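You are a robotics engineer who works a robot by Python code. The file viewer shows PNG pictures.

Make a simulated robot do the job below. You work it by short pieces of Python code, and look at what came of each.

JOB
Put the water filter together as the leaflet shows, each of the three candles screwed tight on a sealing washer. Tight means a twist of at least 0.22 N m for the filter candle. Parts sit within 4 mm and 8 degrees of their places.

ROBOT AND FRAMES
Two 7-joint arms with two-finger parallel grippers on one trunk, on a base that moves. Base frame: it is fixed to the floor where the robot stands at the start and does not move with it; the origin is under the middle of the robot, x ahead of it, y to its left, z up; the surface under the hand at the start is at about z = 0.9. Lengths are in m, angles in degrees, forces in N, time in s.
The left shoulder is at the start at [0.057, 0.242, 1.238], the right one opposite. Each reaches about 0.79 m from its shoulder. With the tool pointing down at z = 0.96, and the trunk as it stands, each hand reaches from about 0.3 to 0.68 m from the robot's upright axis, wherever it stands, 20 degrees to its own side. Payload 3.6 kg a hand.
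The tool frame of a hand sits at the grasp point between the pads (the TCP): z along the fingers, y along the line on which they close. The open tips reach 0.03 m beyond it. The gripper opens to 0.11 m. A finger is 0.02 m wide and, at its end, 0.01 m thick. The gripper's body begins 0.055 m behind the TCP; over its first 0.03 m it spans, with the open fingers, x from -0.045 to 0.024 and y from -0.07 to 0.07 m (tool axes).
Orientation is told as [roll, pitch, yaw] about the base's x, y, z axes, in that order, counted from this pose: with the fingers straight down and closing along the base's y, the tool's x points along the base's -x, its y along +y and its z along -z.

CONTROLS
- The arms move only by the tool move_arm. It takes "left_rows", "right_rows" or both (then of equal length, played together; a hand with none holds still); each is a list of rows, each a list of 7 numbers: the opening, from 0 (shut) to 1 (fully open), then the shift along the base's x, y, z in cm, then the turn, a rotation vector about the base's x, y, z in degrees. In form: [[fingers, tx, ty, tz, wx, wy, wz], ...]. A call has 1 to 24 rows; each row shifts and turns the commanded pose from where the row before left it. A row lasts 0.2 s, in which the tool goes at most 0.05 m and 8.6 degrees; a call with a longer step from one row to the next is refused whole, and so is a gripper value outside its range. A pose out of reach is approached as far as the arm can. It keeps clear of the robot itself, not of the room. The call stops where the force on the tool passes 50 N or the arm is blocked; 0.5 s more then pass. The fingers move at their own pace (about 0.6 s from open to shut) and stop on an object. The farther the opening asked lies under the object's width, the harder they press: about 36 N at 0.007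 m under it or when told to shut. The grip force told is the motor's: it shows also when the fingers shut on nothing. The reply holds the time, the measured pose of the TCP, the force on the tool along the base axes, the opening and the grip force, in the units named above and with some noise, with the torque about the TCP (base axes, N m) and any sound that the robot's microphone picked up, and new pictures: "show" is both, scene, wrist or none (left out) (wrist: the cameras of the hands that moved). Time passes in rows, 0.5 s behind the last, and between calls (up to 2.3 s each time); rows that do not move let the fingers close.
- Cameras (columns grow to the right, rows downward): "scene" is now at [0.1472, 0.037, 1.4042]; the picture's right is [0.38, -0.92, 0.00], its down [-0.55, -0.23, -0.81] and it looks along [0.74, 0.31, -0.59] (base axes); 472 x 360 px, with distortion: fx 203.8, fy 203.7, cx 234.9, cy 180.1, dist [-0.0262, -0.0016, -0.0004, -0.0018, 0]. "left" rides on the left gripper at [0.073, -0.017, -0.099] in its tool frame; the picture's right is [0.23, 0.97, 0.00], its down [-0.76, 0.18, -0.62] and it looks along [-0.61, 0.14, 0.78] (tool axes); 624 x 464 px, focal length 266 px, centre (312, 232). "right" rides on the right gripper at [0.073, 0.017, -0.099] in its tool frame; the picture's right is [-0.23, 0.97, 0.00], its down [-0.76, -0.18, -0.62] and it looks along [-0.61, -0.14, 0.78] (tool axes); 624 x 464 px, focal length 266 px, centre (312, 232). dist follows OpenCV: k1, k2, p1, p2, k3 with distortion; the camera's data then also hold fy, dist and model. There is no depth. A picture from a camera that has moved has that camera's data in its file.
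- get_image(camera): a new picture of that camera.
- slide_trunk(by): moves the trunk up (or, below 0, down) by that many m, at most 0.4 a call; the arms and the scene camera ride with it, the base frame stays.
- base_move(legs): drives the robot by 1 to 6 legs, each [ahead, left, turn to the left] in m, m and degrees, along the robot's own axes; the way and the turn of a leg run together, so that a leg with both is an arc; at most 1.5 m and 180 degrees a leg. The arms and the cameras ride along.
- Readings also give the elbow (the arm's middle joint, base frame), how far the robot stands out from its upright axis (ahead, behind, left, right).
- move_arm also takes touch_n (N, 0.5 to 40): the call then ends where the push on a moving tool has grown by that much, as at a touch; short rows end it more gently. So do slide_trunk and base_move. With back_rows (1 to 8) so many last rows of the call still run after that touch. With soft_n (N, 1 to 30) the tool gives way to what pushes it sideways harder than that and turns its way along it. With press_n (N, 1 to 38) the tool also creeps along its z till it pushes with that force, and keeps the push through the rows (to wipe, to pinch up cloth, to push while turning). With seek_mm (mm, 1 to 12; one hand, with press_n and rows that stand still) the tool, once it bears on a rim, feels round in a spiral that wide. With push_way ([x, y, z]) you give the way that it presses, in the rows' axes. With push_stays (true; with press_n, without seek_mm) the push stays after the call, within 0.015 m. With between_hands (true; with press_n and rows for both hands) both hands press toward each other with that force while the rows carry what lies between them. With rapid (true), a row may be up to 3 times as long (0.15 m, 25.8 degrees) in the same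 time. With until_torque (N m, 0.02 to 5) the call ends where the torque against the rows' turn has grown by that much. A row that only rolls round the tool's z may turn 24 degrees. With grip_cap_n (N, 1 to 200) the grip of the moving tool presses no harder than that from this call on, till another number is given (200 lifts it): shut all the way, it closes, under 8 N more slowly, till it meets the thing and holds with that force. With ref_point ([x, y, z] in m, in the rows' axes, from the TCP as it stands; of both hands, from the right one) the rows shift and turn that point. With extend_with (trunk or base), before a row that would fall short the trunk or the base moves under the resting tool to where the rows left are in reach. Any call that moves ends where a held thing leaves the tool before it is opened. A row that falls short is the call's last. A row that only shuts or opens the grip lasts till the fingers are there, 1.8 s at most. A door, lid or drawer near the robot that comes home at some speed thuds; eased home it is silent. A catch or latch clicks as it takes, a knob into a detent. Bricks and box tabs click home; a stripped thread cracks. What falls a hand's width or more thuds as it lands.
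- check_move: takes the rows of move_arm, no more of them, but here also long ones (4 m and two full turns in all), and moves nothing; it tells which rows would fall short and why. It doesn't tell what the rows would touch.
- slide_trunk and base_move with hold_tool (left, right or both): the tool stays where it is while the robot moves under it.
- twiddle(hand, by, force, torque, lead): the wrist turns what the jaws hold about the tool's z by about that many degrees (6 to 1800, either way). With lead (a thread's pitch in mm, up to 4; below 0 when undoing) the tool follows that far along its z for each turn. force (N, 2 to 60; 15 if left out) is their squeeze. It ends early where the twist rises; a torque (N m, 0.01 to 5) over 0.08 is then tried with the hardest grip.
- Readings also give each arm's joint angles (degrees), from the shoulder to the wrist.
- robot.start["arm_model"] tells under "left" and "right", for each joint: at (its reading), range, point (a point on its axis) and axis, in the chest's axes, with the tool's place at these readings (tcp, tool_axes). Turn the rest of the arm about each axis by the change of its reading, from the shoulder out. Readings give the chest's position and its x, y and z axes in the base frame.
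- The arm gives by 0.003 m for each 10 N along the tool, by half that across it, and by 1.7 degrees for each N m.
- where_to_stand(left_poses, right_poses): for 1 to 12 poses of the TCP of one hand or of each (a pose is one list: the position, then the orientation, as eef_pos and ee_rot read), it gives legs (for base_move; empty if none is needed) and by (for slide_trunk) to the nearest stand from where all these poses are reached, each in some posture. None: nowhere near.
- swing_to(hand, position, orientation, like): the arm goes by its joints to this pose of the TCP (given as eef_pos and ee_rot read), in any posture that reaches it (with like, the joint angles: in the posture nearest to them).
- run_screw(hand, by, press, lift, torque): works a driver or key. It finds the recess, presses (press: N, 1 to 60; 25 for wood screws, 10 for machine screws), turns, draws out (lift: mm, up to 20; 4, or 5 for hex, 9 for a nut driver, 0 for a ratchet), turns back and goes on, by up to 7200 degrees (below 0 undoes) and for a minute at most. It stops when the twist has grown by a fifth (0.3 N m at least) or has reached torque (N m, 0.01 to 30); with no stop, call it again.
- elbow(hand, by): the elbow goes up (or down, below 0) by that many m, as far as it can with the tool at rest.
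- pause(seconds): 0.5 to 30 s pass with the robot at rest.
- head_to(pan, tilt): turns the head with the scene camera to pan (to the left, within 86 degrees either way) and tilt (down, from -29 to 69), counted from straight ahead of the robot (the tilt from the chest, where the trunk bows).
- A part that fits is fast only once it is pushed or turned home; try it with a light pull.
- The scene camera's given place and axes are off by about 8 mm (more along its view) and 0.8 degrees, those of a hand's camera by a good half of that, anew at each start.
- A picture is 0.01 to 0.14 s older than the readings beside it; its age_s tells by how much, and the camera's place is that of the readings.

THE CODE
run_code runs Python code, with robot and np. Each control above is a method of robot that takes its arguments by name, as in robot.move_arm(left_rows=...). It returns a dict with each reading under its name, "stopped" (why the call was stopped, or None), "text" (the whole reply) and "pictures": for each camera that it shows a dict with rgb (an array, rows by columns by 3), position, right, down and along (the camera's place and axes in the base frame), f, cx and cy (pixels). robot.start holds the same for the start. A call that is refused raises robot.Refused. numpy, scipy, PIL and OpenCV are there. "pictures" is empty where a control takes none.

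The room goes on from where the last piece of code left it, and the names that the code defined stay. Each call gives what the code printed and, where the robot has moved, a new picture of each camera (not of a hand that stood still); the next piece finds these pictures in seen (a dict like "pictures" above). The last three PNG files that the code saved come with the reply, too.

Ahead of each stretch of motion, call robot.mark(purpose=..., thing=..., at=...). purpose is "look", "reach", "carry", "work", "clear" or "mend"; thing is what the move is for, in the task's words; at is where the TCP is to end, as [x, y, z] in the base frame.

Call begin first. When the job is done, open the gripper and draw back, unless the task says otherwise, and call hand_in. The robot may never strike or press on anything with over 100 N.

Request:
begin()

```text
The code runs in /workdir/runs/start0.
time_s: 0.0
left_eef_pos: [0.3741, 0.3473, 1.2308]
left_ee_rot: [0.1, -0.1, 0.1]
left_ft_force: [-0.3, 0.4, 0.5]
left_wrist_torque: [-0.01, 0.04, 0.01]
left_width: 0.1101
left_grip_force: 0.0
left_joint angles: [141.5, 68.6, -108.8, 112.9, 163.9, -133.8, 94.6]
left_elbow: [0.1612, 0.5195, 1.3317]
right_eef_pos: [0.4122, -0.0121, 1.2467]
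right_ee_rot: [0.1, 0.1, 0.0]
right_ft_force: [0.2, 0.7, 0.8]
right_wrist_torque: [-0.01, -0.02, 0.03]
right_width: 0.11
right_grip_force: 0.1
right_joint angles: [131.7, 13.1, -98.3, 90.2, -91.0, 110.4, -141.1]
right_elbow: [0.3134, -0.2828, 1.417]
trunk travel left (down, up): [-0.354, 0.409]
robot x, y, heading: [-0.001, 0.0013, -0.0]
stands out: [0.47, 0.278, 0.593, 0.346]
chest position: [0.0372, -0.0009, 1.2401]
chest axes: [[0.9946, 0.0, -0.1041], [0.0, 1.0, -0.0002], [0.1041, 0.0002, 0.9946]]
head pan, tilt: [22.6, 36.3]
at 0 s; pictures: scene, right, left
```

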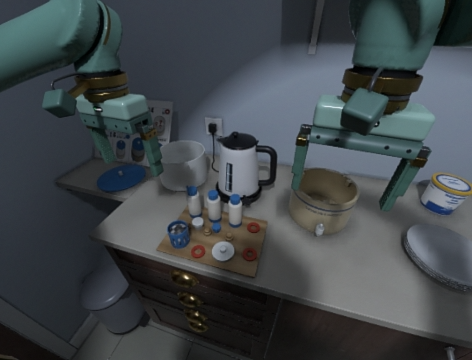

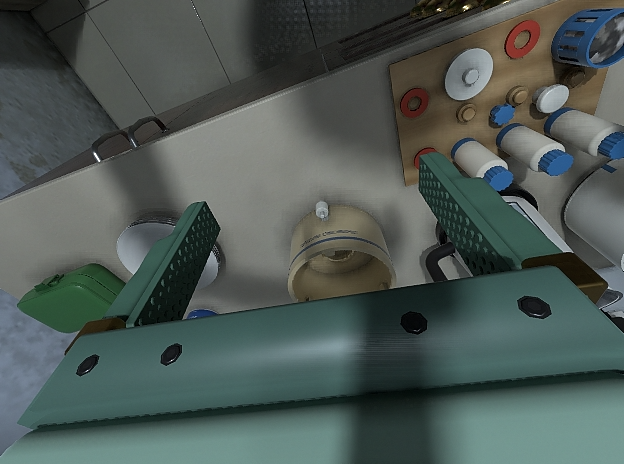

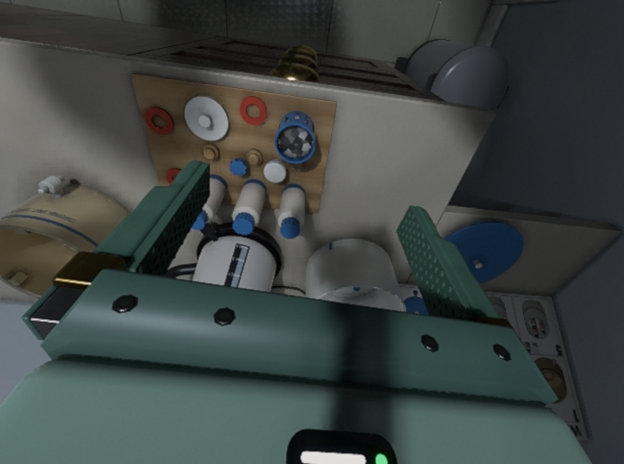

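```python
import os, json
from PIL import Image
print(os.getcwd())
print(robot.start.keys())
P=robot.start['pictures']
for k,v in P.items():
    print(k,{a:(b if a!='rgb' else b.shape) for a,b in v.items()})
print(robot.start['arm_model'])
def save(p,name,box=None,s=3):
    im=Image.fromarray(p['rgb'] if isinstance(p,dict) else p)
    if box: im=im.crop(box)
    im=im.resize((int(im.width*s),int(im.height*s)),Image.LANCZOS)
    im.save(name)
save(P['scene'],'a.png',s=3)
save(P['left'],'b.png',(100,50,420,320),4)
save(P['right'],'c.png',(270,0,624,310),3.5)
```

```text
/workdir/runs/start0
dict_keys(['stopped', 'text', 'time_s', 'left_eef_pos', 'left_ee_rot', 'left_ft_force', 'left_wrist_torque', 'left_width', 'left_grip_force', 'left_joint angles', 'left_elbow', 'right_eef_pos', 'right_ee_rot', 'right_ft_force', 'right_wrist_torque', 'right_width', 'right_grip_force', 'right_joint angles', 'right_elbow', 'trunk travel left (down, up)', 'robot x, y, heading', 'stands out', 'chest position', 'chest axes', 'head pan, tilt', 'pictures', 'arm_model'])
scene {'position': array([0.1472, 0.037 , 1.4042]), 'right': array([ 0.3842, -0.9233,  0.    ]), 'down': array([-0.547 , -0.2276, -0.8056]), 'along': array([ 0.7438,  0.3095, -0.5925]), 'f': 203.8, 'cx': 234.9, 'cy': 180.1, 'fy': 203.7, 'dist': array([-0.0262, -0.0016, -0.0004, -0.0018,  0.    ]), 'model': 'radial', 'age_s': 0.017, 'rgb': (360, 472, 3)}
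right {'position': array([0.3384, 0.004 , 1.3447]), 'right': array([ 0.2277,  0.9737, -0.001 ]), 'down': array([ 0.7619, -0.1776,  0.6229]), 'along': array([ 0.6063, -0.1426, -0.7823]), 'f': 266.4, 'cx': 312.0, 'cy': 232.0, 'age_s': 0.032, 'rgb': (464, 624, 3)}
left {'position': array([0.3024, 0.3273, 1.3289]), 'right': array([-0.2274,  0.9738, -0.0014]), 'down': array([0.7605, 0.1784, 0.6243]), 'along': array([ 0.6082,  0.141 , -0.7811]), 'f': 266.4, 'cx': 312.0, 'cy': 232.0, 'age_s': 0.045, 'rgb': (464, 624, 3)}
{'left': {'at': [141.52, 68.6, -108.76, 112.94, 163.86, -133.84, 94.64], 'range': [[-66.0, 170.0], [-23.0, 147.0], [-147.0, 147.0], [2.0, 144.0], [-164.0, 164.0], [-164.0, 164.0], [-172.0, 172.0]], 'point': [[0.0194, 0.1735, 0.0002], [0.0194, 0.2415, 0.0003], [0.0407, 0.3286, 0.027], [0.1135, 0.5219, 0.1037], [0.1885, 0.4802, 0.1483], [0.3155, 0.3468, 0.2149], [0.3213, 0.3468, 0.1602]], 'axis': [[0.0, -1.0, -0.0002], [-0.7831, -0.0001, 0.6219], [-0.2269, -0.931, -0.2859], [0.5552, 0.1175, -0.8234], [-0.6485, 0.6811, -0.3401], [-0.9115, 0.069, 0.4054], [-0.1065, -0.0001, 0.9943]], 'slides': [False, False, False, False, False, False, False], 'tcp': [0.3357, 0.3468, 0.026], 'tool_axes': [[-0.9943, -0.0011, -0.1064], [-0.0011, 1.0, -0.0001], [0.1065, 0.0001, -0.9943]]}, 'right': {'at': [131.66, 13.09, -98.35, 90.19, -91.04, 110.37, -141.05], 'range': [[-66.0, 170.0], [-23.0, 147.0], [-147.0, 147.0], [2.0, 144.0], [-164.0, 164.0], [-164.0, 164.0], [-172.0, 172.0]], 'point': [[0.0194, -0.1739, 0.0002], [0.0194, -0.2419, 0.0002], [0.0875, -0.2631, 0.0608], [0.2541, -0.2845, 0.2035], [0.2994, -0.2021, 0.2259], [0.3506, -0.0133, 0.2335], [0.3563, -0.0132, 0.1788]], 'axis': [[0.0, -1.0, -0.0002], [0.6651, 0.0001, -0.7468], [0.7274, -0.2266, 0.6478], [-0.6335, 0.1413, 0.7608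], [0.2614, 0.9645, 0.0386], [-0.4898, 0.6735, -0.5536], [0.1036, 0.0004, -0.9946]], 'slides': [False, False, False, False, False, False, False], 'tcp': [0.3703, -0.0132, 0.0445], 'tool_axes': [[-0.9946, -0.0003, -0.1036], [-0.0003, 1.0, 0.0004], [0.1036, 0.0004, -0.9946]]}}
at 0 s; pictures: a.png, b.png, c.png
```

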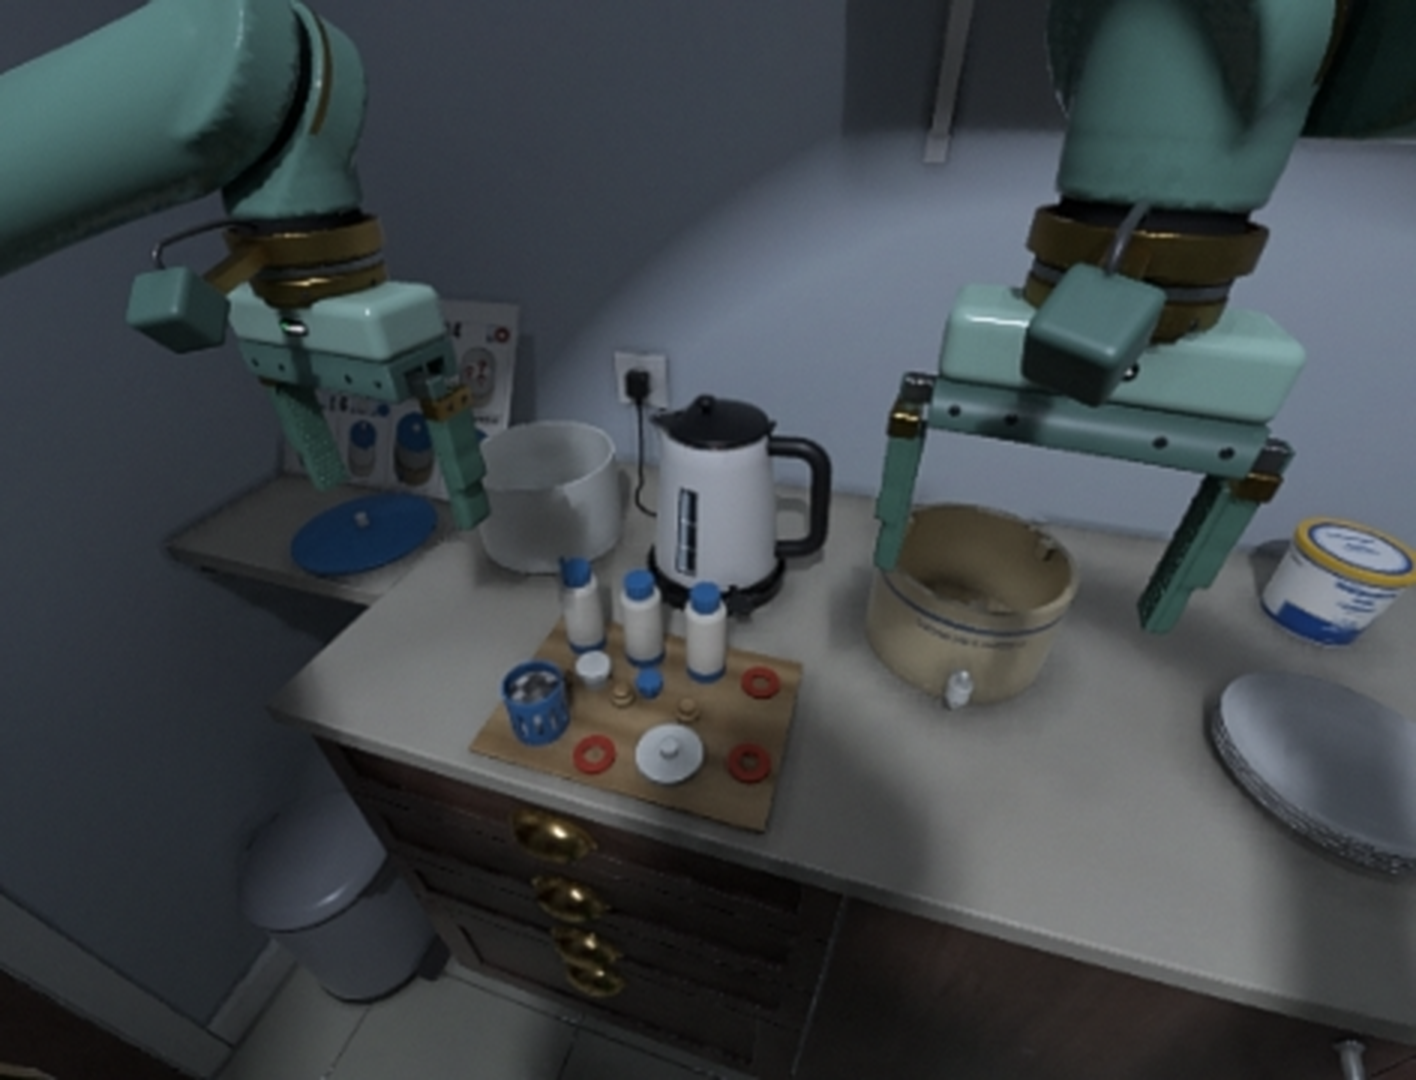

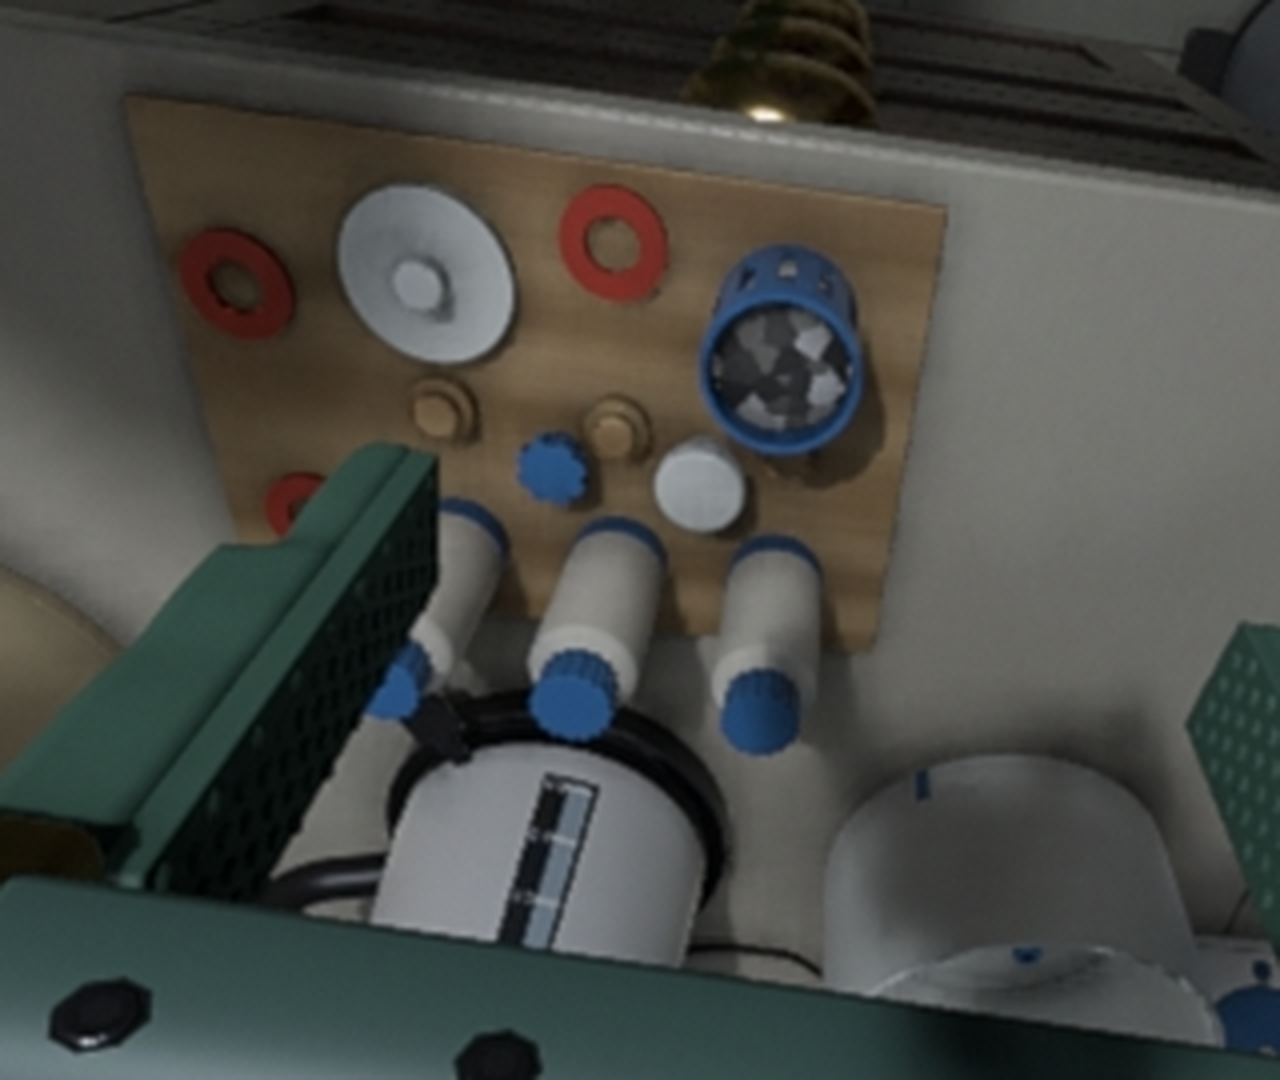

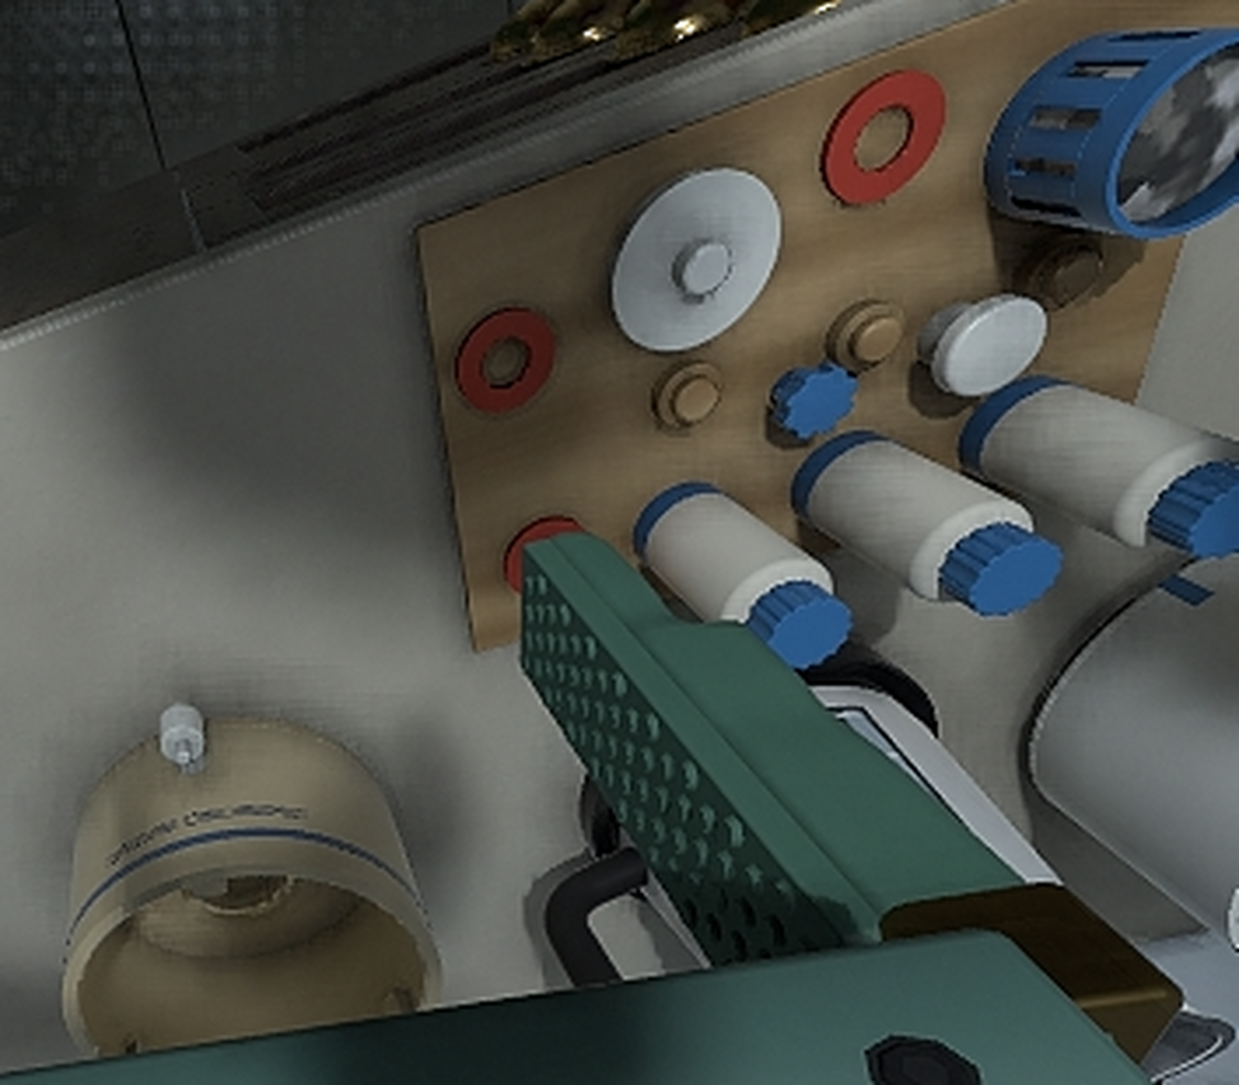

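```python
import cv2
from scipy.spatial.transform import Rotation as Rot
np.set_printoptions(precision=4,suppress=True,linewidth=160)
def ray(p,u,v):
    if 'dist' in p and p['dist'] is not None:
        K=np.array([[p['f'],0,p['cx']],[0,p.get('fy',p['f']),p['cy']],[0,0,1]])
        x,y=cv2.undistortPoints(np.array([[[u,v]]],float),K,np.array(p['dist']))[0,0]
    else:
        x=(u-p['cx'])/p['f'];y=(v-p['cy'])/p['f']
    d=np.array(p['along'])+x*np.array(p['right'])+y*np.array(p['down'])
    return np.array(p['position']),d/np.linalg.norm(d)
def onz(p,u,v,z):
    o,d=ray(p,u,v);return o+d*(z-o[2])/d[2]
def proj(p,X):
    X=np.atleast_2d(X)-p['position']
    c=np.stack([X@p['right'],X@p['down'],X@p['along']],1)
    if 'dist' in p and p['dist'] is not None:
        K=np.array([[p['f'],0,p['cx']],[0,p.get('fy',p['f']),p['cy']],[0,0,1]])
        return cv2.projectPoints(c,np.zeros(3),np.zeros(3),K,np.array(p['dist']))[0][:,0]
    return np.stack([p['cx']+p['f']*c[:,0]/c[:,2],p['cy']+p['f']*c[:,1]/c[:,2]],1)
def tri(*obs):
    A=np.zeros((3,3));b=np.zeros(3);R=[]
    for p,u,v in obs:
        o,d=ray(p,u,v);M=np.eye(3)-np.outer(d,d);A+=M;b+=M@o;R.append((o,M))
    X=np.linalg.solve(A,b)
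    return X,[round(float(np.linalg.norm(M@(X-o))),4) for o,M in R]
S0,L0,R0=P['scene'],P['left'],P['right']
l=lambda x,y:(L0,100+x/4-0.5,50+y/4-0.5)
r=lambda x,y:(R0,270+x/3.5-0.5,y/3.5-0.5)
s=lambda x,y:(S0,x/3-0.5,y/3-0.5)
for n,o in dict(w1=(l(237,283),r(505,360),s(748,763)),w2=(l(613,243),r(883,137),s(594,754)),disc=(l(418,285),r(705,266),s(669,746)),
   bluecap=(l(552,470),r(815,402),s(649,680)),white=(l(700,487),r(990,345),s(594,664)),c2=(l(573,704),r(1015,575),s(639,579)),
   peg1=(l(435,413),r(694,399),s(687,705)),peg2=(l(613,434),r(874,340),s(621,690)),corner=(l(125,97),r(418,230),s(765,828))).items():
    print(n,*tri(*o))
for n,(x,y) in dict(leafL=(285,470),leafR=(490,503),lid=(365,533),upper=(550,540),lower=(965,650),cnt1=(272,708),cnt2=(1410,1025),cnt3=(168,545),cnt4=(372,605)).items():
    print(n,onz(*s(x,y),0.9))
save(L0,'a.png',(400,190,624,464),4)
save(S0,'b.png',(80,85,220,205),8)
```

```text
w1 [0.4685 0.1293 0.9098] [0.0026, 0.0015, 0.0021]
w2 [0.4214 0.2656 0.9115] [0.0028, 0.0026, 0.003]
disc [0.4475 0.2001 0.9252] [0.0031, 0.0025, 0.0027]
bluecap [0.51   0.2519 0.926 ] [0.0021, 0.0019, 0.0026]
white [0.5002 0.3109 0.9338] [0.0019, 0.0024, 0.003]
c2 [0.5545 0.2813 1.0168] [0.0019, 0.0028, 0.004]
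peg1 [0.4989 0.2046 0.9212] [0.0018, 0.0015, 0.002]
peg2 [0.4915 0.274  0.9208] [0.0021, 0.0017, 0.0025]
corner [0.4142 0.0963 0.9067] [0.0025, 0.0031, 0.002]
leafL [0.6965 1.0299 0.9   ]
leafR [0.7457 0.6433 0.9   ]
lid [0.6125 0.7581 0.9   ]
upper [0.7002 0.5036 0.9   ]
lower [ 0.702  -0.0487  0.9   ]
cnt1 [0.3431 0.6004 0.9   ]
cnt2 [ 0.4446 -0.3709  0.9   ]
cnt3 [0.4821 0.9956 0.9   ]
cnt4 [0.5017 0.6282 0.9   ]
at 0 s; pictures: a.png, b.png
```

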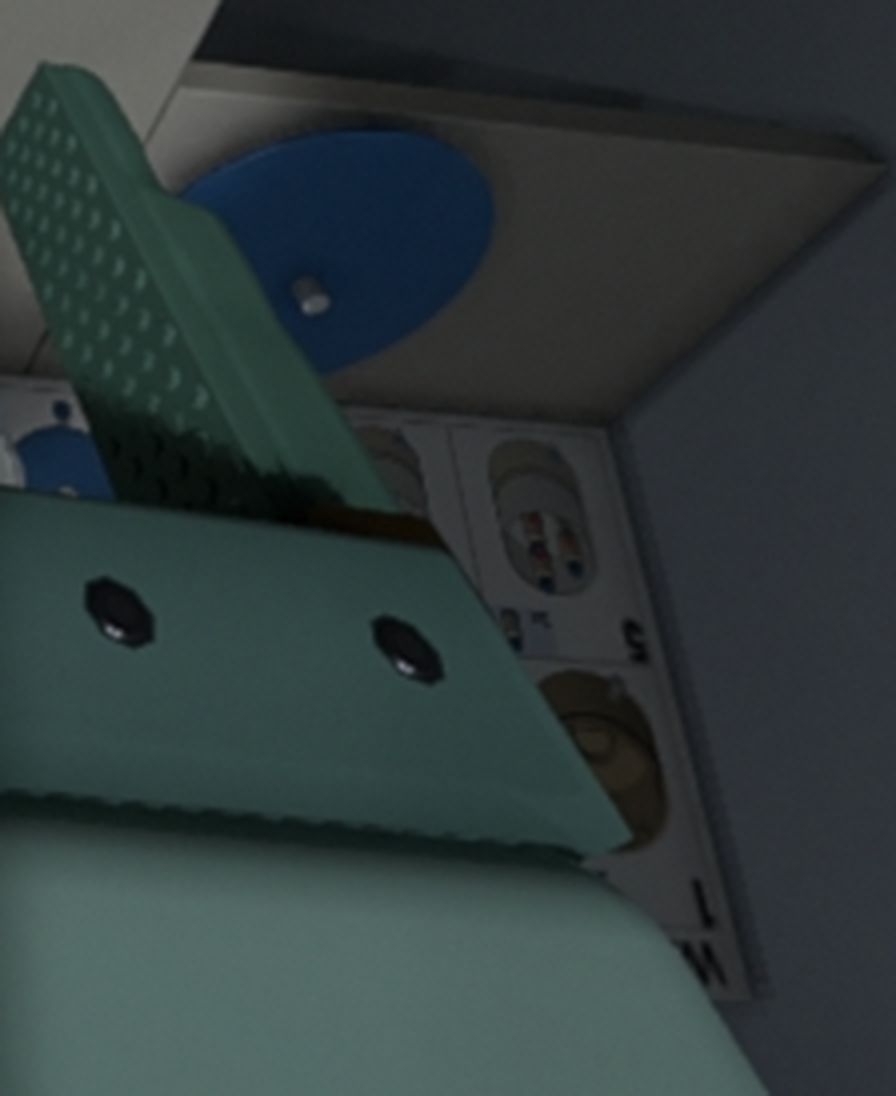

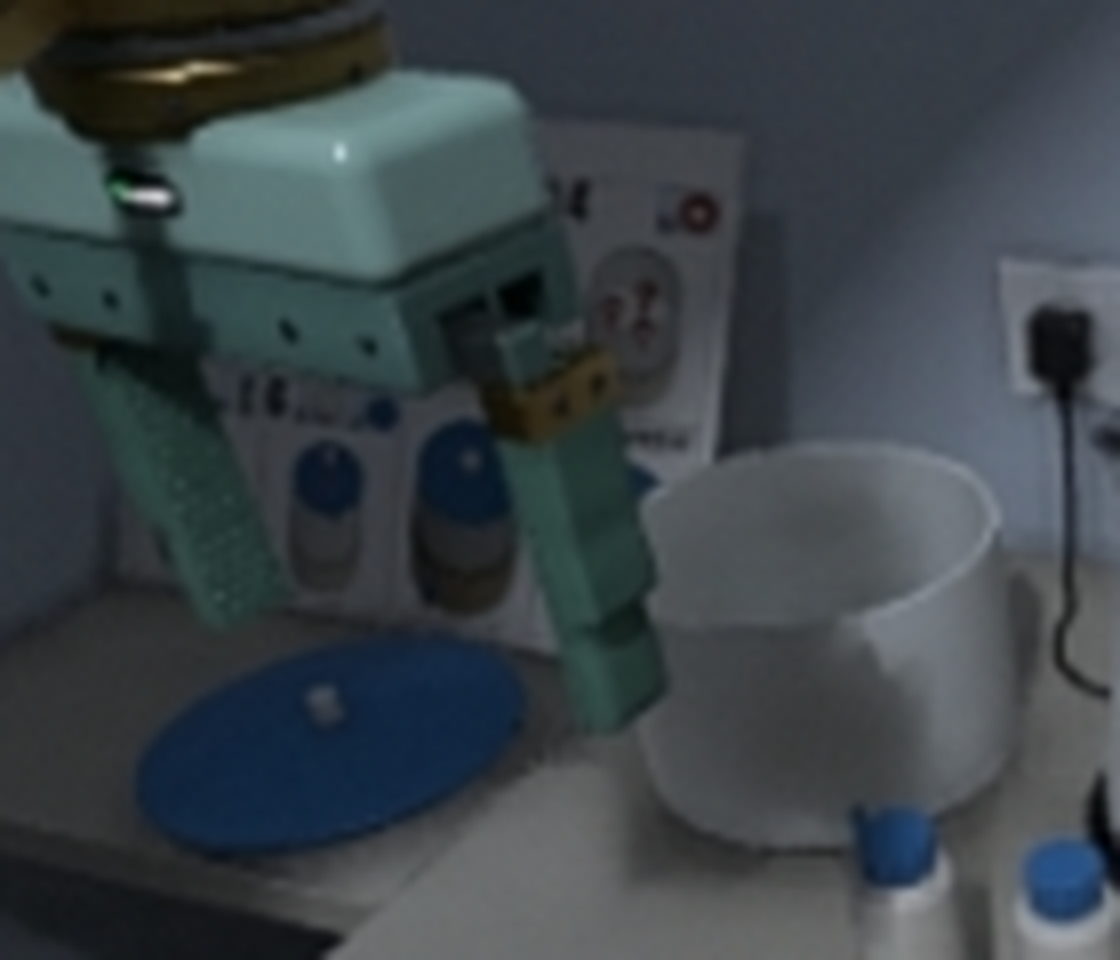

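```python
print(tri((L0,552,296),(S0,94,158)))
print(tri((L0,400+313/4,190+302/4),(S0,80+322/8,85+697/8)))
RD=np.array([[-1,0,0],[0,1,0],[0,0,-1.]])
def Rm(rpy): return Rot.from_euler('xyz',rpy,degrees=True).as_matrix()@RD
def rpy(R): return Rot.from_matrix(R@RD.T).as_euler('xyz',degrees=True)
ST={'last':robot.start}
def upd(r): ST['last']=r; return r
def pose(h):
    r=ST['last']; return np.array(r[h+'_eef_pos']),Rm(r[h+'_ee_rot'])
def brief(r,hs=('left','right')):
    print('t',r['time_s'],'stopped',r['stopped'])
    for h in hs:
        print(h,'pos',r[h+'_eef_pos'],'rot',r[h+'_ee_rot'],'F',r[h+'_ft_force'],'T',r[h+'_wrist_torque'],'w',r[h+'_width'],'gf',r[h+'_grip_force'],'\n   q',r[h+'_joint angles'],'elb',r[h+'_elbow'])
    keys=('time_s','left_','right_','trunk travel','robot x','stands out','chest ','head pan')
    ex=[x for x in r['text'].split('\n') if not x.startswith(keys)]
    if ex: print('  >>',' | '.join(ex))
def path_rows(p0,R0_,g0,wps,vmax=0.042,wmax=7.8,n=None,blend=True):
    """wps: list of (pos,R,grip). smooth path through the waypoints, as rows"""
    Ps=[np.array(p0,float)]+[np.array(w[0],float) for w in wps]
    Rs=[R0_]+[w[1] for w in wps]; Gs=[g0]+[w[2] for w in wps]
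    L=[max(np.linalg.norm(Ps[i+1]-Ps[i])/vmax,np.degrees(Rot.from_matrix(Rs[i+1]@Rs[i].T).magnitude())/wmax,1e-3) for i in range(len(wps))]
    C=np.r_[0,np.cumsum(L)];T=C[-1]
    N=n or max(1,int(np.ceil(T+(1.2 if T>1.5 else 0))))
    w=np.ones(N)
    if N>=3: w[0]=0.55;w[-1]=0.45
    ss=np.r_[0,np.cumsum(w)]/w.sum()*T
    def at(t):
        i=min(np.searchsorted(C,t,side='right')-1,len(L)-1);a=(t-C[i])/L[i]
        return Ps[i]+a*(Ps[i+1]-Ps[i]),Rot.from_rotvec(a*Rot.from_matrix(Rs[i+1]@Rs[i].T).as_rotvec()).as_matrix()@Rs[i],Gs[i]+a*(Gs[i+1]-Gs[i])
    rows=[];pp,RR=Ps[0],Rs[0]
    for t in ss[1:]:
        p,R,g=at(t)
        rows.append([float(np.clip(g,0,1))]+list((p-pp)*100)+list(Rot.from_matrix(R@RR.T).as_rotvec(degrees=True)))
        pp,RR=p,R
    return [[float(x) for x in r_] for r_ in rows]
CAM={'left':(np.array([0.073,-0.017,-0.099]),np.array([[0.23,0.97,0],[-0.76,0.18,-0.62],[-0.61,0.14,0.78]])),
     'right':(np.array([0.073,0.017,-0.099]),np.array([[-0.23,0.97,0],[-0.76,-0.18,-0.62],[-0.61,-0.14,0.78]]))}
def fakecam(h,p,R):
    o,A=CAM[h];return dict(position=p+R@o,right=R@A[0],down=R@A[1],along=R@A[2],f=266.4,cx=312,cy=232)
corners=np.array([[0.70,1.03,0.9],[0.745,0.6,0.9],[0.80,0.6,1.2],[0.76,1.03,1.2]])
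for p,a in [([0.55,0.72,1.10],[0,-62,8]),([0.54,0.70,1.10],[0,-66,12])]:
    c=fakecam('left',np.array(p),Rm(a));print(c['position'],proj(c,corners))
    rows=path_rows(*pose('left'),1,[(p,Rm(a),1)])
    print(len(rows),robot.check_move(left_rows=rows)['text'])
```

```text
(array([0.8108, 1.249 , 0.7797]), [0.0005, 0.0005])
(array([0.6529, 0.8105, 0.8882]), [0.0014, 0.0014])
[0.4319 0.6862 1.082 ] [[562.0196  80.2897]
 [179.1145 -49.8036]
 [161.7607 248.7642]
 [450.9363 291.8481]]
12 every row is in reach
[0.426  0.6584 1.0736] [[553.2562  73.6138]
 [182.5789 -74.5408]
 [167.5229 235.3289]
 [440.0381 271.8008]]
11 every row is in reach
at 0 s; pictures: scene
```

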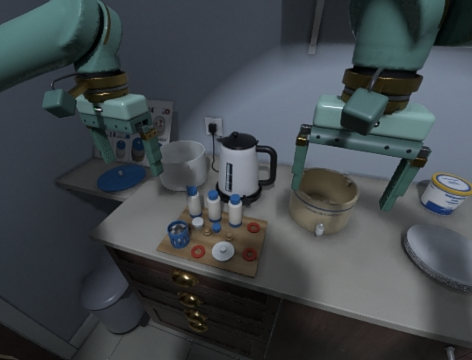

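```python
corners=np.array([[0.74,1.11,0.86],[0.79,0.64,0.86],[0.85,0.64,1.17],[0.80,1.11,1.17]])
p,a=np.array([0.565,0.735,1.07]),[0,-54,14]
c=fakecam('left',p,Rm(a));print(c['position'],proj(c,corners))
rows=path_rows(*pose('left'),1,[(p,Rm(a),1)])
t=robot.check_move(left_rows=rows)['text'];print(t)
if t.startswith('every row'):
    robot.mark(purpose='look',thing='leaflet',at=list(p))
    r_=upd(robot.move_arm(left_rows=rows,show='both'));brief(r_)
    L1=r_['pictures']['left'];S1=r_['pictures']['scene']
    save(np.rot90(L1['rgb'],2).copy(),'a.png',s=2.5)
```

```text
[0.4498 0.6887 1.0691] [[512.268  127.2991]
 [192.5363   6.0368]
 [155.2387 271.0427]
 [441.2449 304.8215]]
every row is in reach
t 3.1 stopped None
left pos [0.5657, 0.7358, 1.0686] rot [-0.1, -53.9, 13.8] F [0.1, 0.2, 0.6] T [0.03, 0.02, 0.01] w 0.1101 gf 0.0 
   q [89.3, 70.5, -95.9, 39.8, 135.5, -36.1, -26.0] elb [0.1878, 0.5259, 1.223]
right pos [0.4119, -0.0116, 1.2469] rot [0.1, 0.1, 0.0] F [0.7, -0.3, -0.5] T [0.0, -0.03, 0.0] w 0.11 gf 0.0 
   q [131.1, 13.1, -98.5, 90.4, -91.2, 109.9, -140.7] elb [0.3109, -0.2815, 1.4186]
  >> left joints allow a turn about the tool's z of: [150.0, -210.0]
at 3 s; pictures: scene, left, a.png
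```

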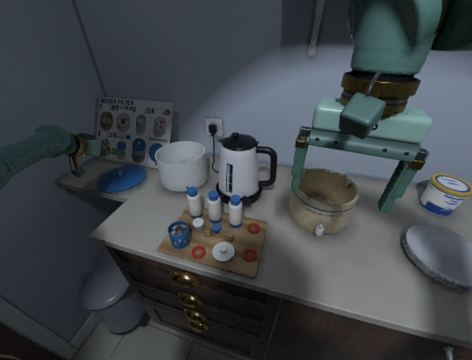

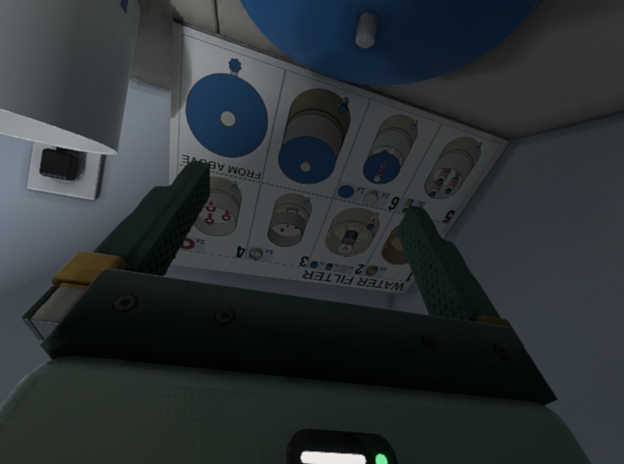

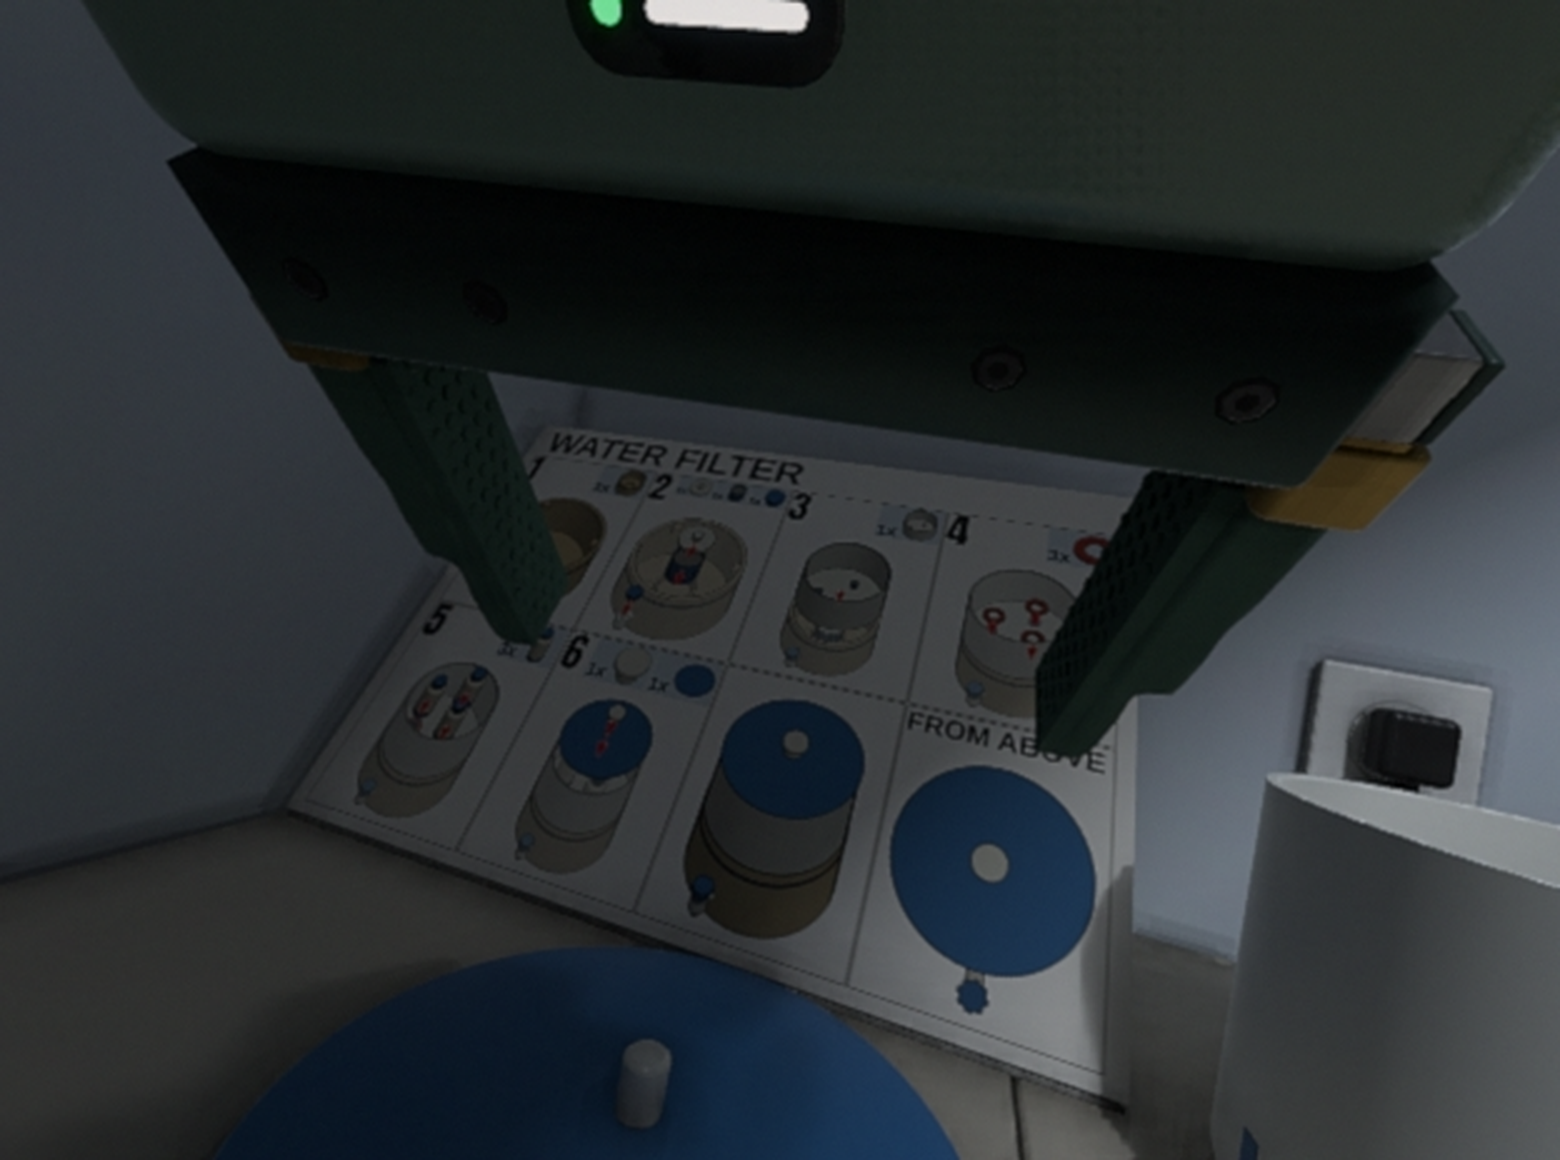

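```python
def grab(cam,n=6):
    ps=[]
    for i in range(n):
        g=robot.get_image(camera=cam); ps.append(g['pictures'][cam])
    p=dict(ps[-1]); p['rgbf']=np.mean([q['rgb'].astype(float) for q in ps],0); p['rgb']=p['rgbf'].round().astype(np.uint8)
    for k in('position','right','down','along'): p[k]=np.mean([q[k] for q in ps],0)
    return p
L1=grab('left',10);S1=grab('scene',8)
def enh(a,g=0.7,hi=None):
    a=a.astype(float);hi=hi or np.percentile(a,99.5);return (np.clip(a/hi,0,1)**g*255).astype(np.uint8)
f=lambda x,y:(624-x/2.5-0.5,464-y/2.5-0.5)
src=np.float32([f(540,427),f(1140,497),f(1128,1105),f(288,808)])
H=cv2.getPerspectiveTransform(src,np.float32([[0,0],[2400,0],[2400,1600],[0,1600]]))
W=cv2.warpPerspective(L1['rgbf'].astype(np.float32),H,(2400,1600),flags=cv2.INTER_LANCZOS4)
W=W+0.8*(W-cv2.GaussianBlur(W,(0,0),8))
W=enh(np.clip(W,0,255),0.85,115)
Image.fromarray(W[80:850,500:1850]).save('a.png');Image.fromarray(W[780:1600,0:1800]).save('b.png');Image.fromarray(W).resize((1500,1000),Image.LANCZOS).save('c.png')
```

```text
at 3 s; pictures: a.png, b.png, c.png
```

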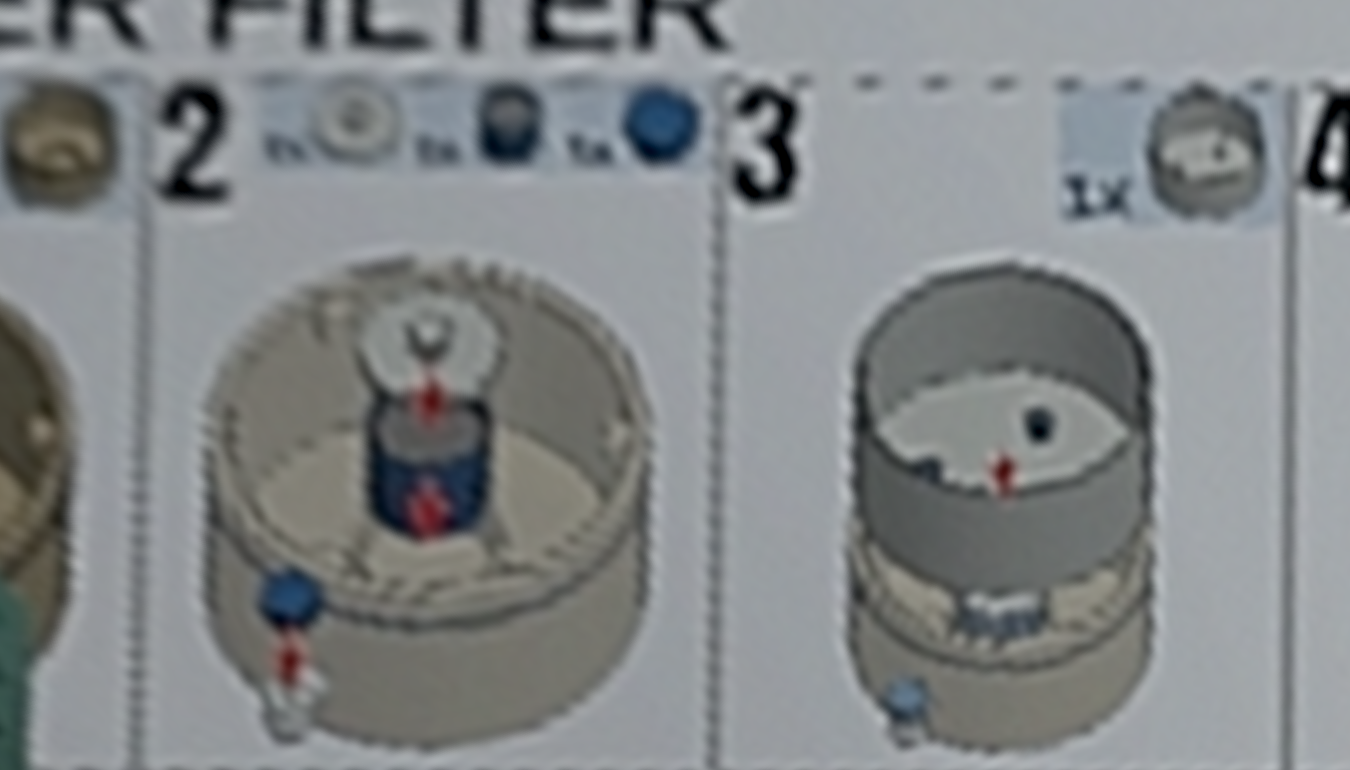

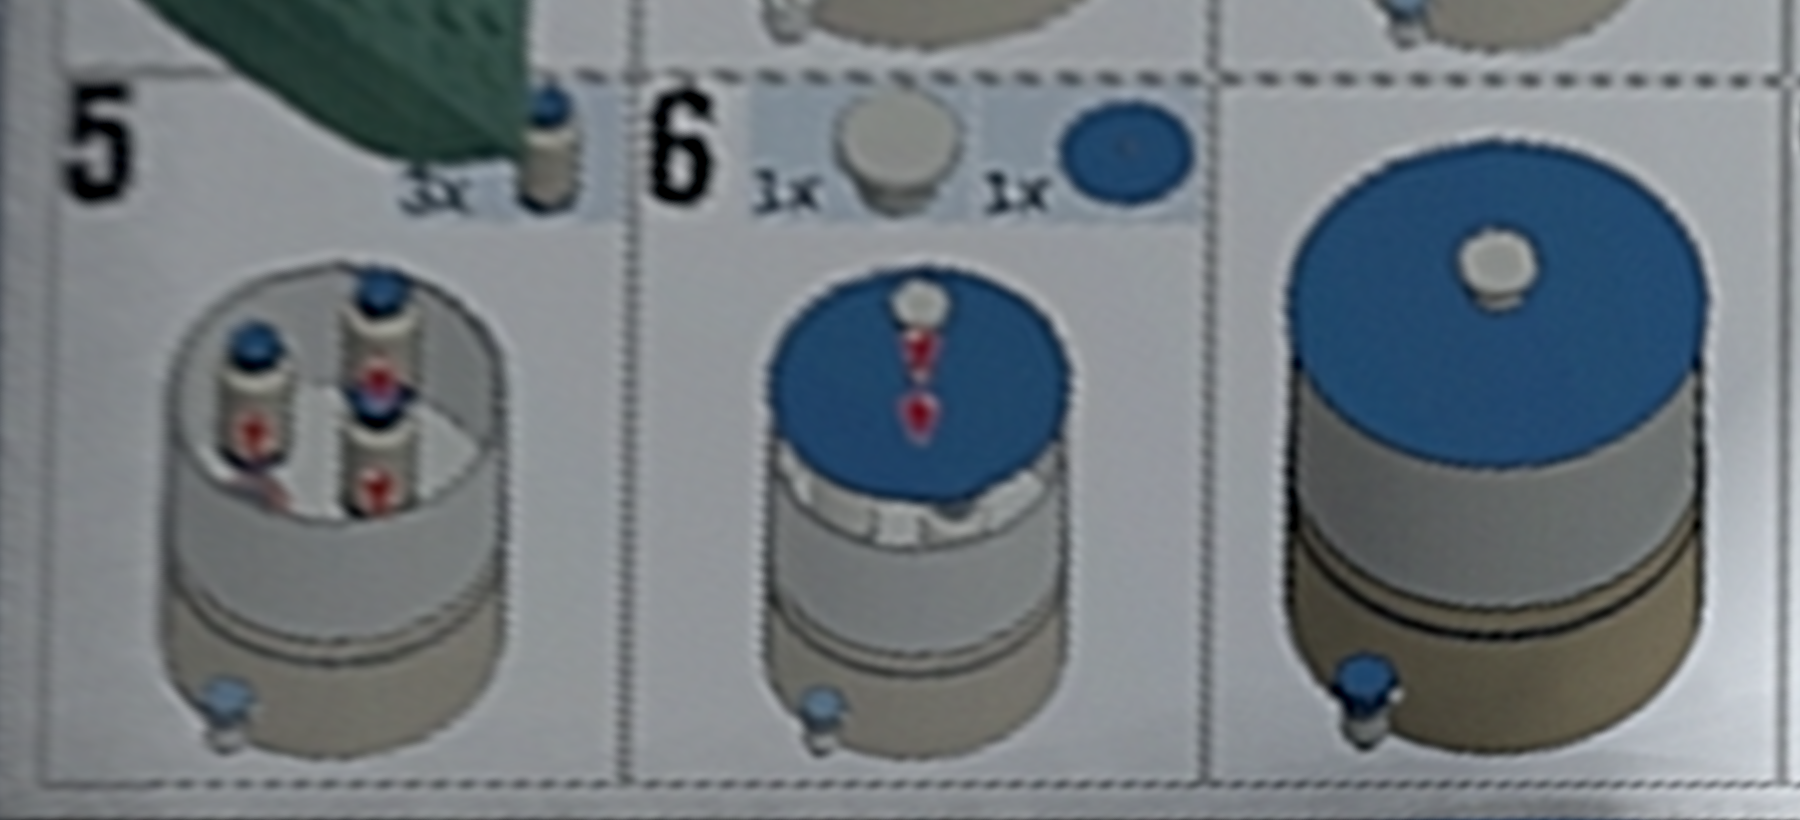

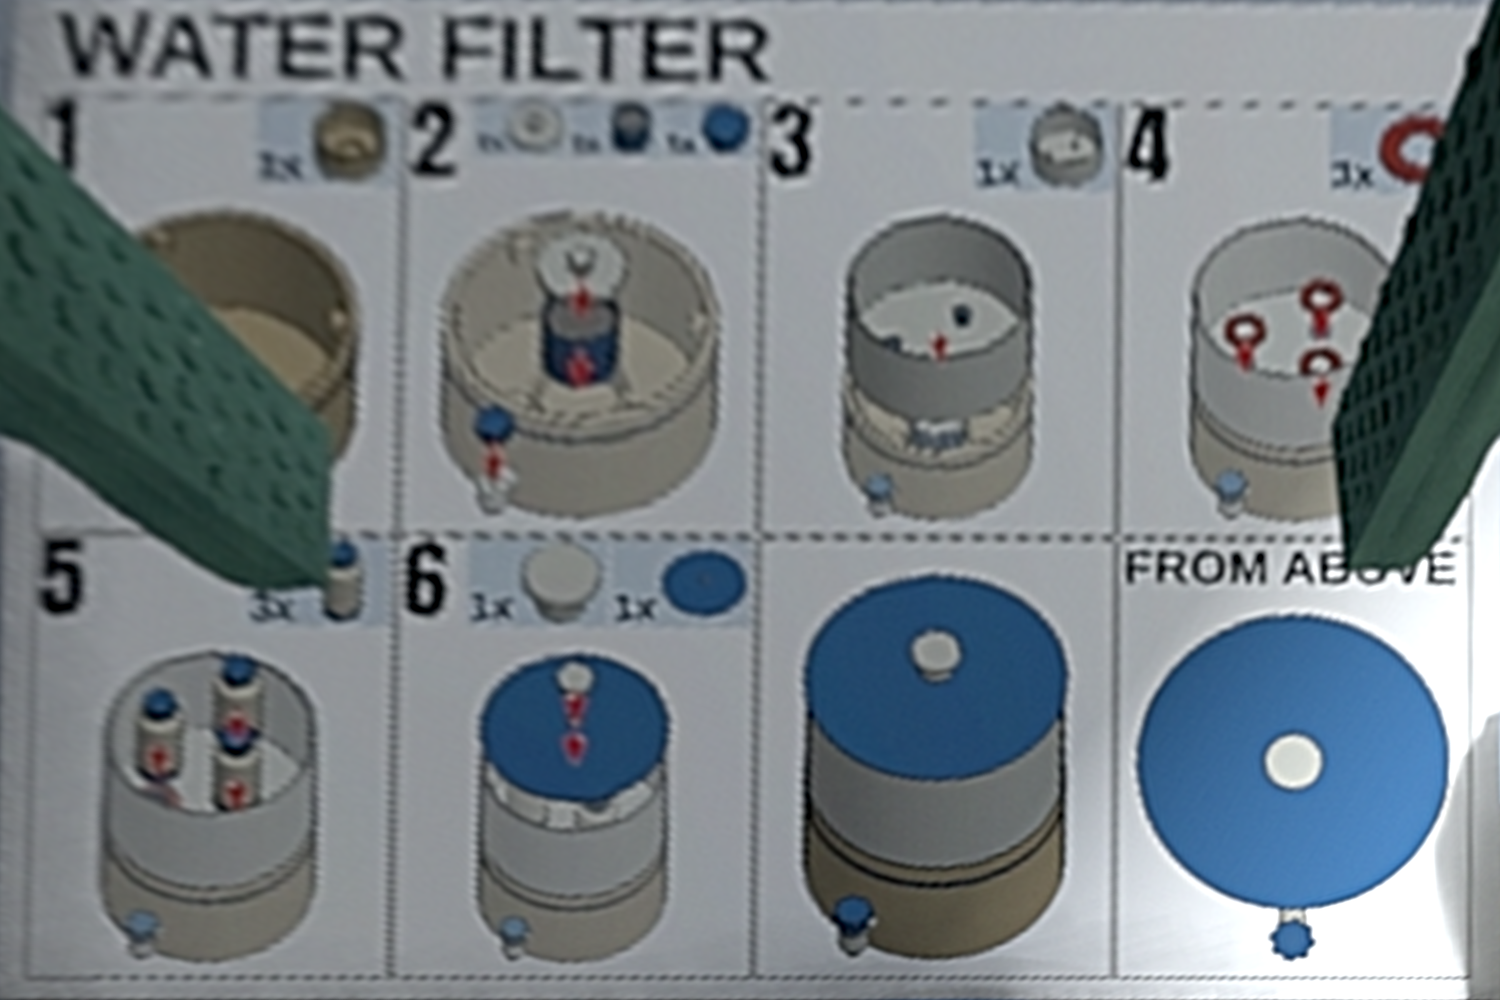

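```python
R1=grab('right',8)
def crop(p,box,s,name=None,g=0.8,grid=10,marks=None,hi=None):
    a=p['rgbf'] if 'rgbf' in p else p['rgb'].astype(float)
    x0,y0,x1,y1=box
    c=cv2.resize(a[y0:y1,x0:x1].astype(np.float32),None,fx=s,fy=s,interpolation=cv2.INTER_CUBIC)
    c=np.ascontiguousarray(enh(np.clip(c,0,255),g,hi))
    if grid:
        for x in range((x0//grid+1)*grid,x1,grid):
            X=int((x-x0+0.5)*s);cv2.line(c,(X,0),(X,8),(255,255,0),1);cv2.putText(c,str(x),(X-12,20),0,0.38,(255,255,0),1)
        for y in range((y0//grid+1)*grid,y1,grid):
            Y=int((y-y0+0.5)*s);cv2.line(c,(0,Y),(8,Y),(255,255,0),1);cv2.putText(c,str(y),(10,Y+4),0,0.38,(255,255,0),1)
    if marks is not None:
        for m in marks:
            for u,v in np.atleast_2d(m):
                cv2.circle(c,(int(round((u-x0+0.5)*s-0.5)),int(round((v-y0+0.5)*s-0.5))),1,(0,255,0),-1)
    if name: Image.fromarray(c).save(name)
    return c
crop(S1,(275,155,375,245),12,'a.png');crop(S1,(140,125,280,285),8,'b.png');crop(R1,(275,190,410,310),9,'c.png')
for nm,l_,r_ in [('L',[[0.745,-0.05,1.13,0,0,0],[0.70,-0.05,0.97,0,0,0],[0.43,0.34,0.94,0,0,0],[0.55,0.33,1.02,0,0,0]],None),
               ('R',None,[[0.745,-0.05,1.13,0,0,0],[0.70,-0.05,0.97,0,0,0],[0.43,0.34,0.94,0,0,0],[0.55,0.33,1.02,0,0,0]]),
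               ('R2',None,[[0.745,-0.05,1.13,0,0,0],[0.70,-0.05,0.97,0,0,0]]),
               ('L2',[[0.62,0.5,1.0,0,0,90],[0.62,-0.05,1.1,0,0,-90]],None)]:
    kw={}
    if l_:kw['left_poses']=l_
    if r_:kw['right_poses']=r_
    o=robot.where_to_stand(**kw);print(nm,o['text'] if o else o)
```

```text
L legs: [[0.15, -0.075, 0.0], [0.0, 0.0, -30.0]]
by: 0.0
R legs: [[0.075, 0.0, 0.0], [0.0, 0.0, 60.0]]
by: 0.0
R2 legs: [[0.15, 0.0, 0.0], [0.0, 0.0, 30.0]]
by: 0.0
L2 legs: [[0.15, 0.0, 0.0], [0.0, 0.0, -15.0]]
by: 0.0
at 3 s; pictures: scene, a.png, b.png, c.png
```

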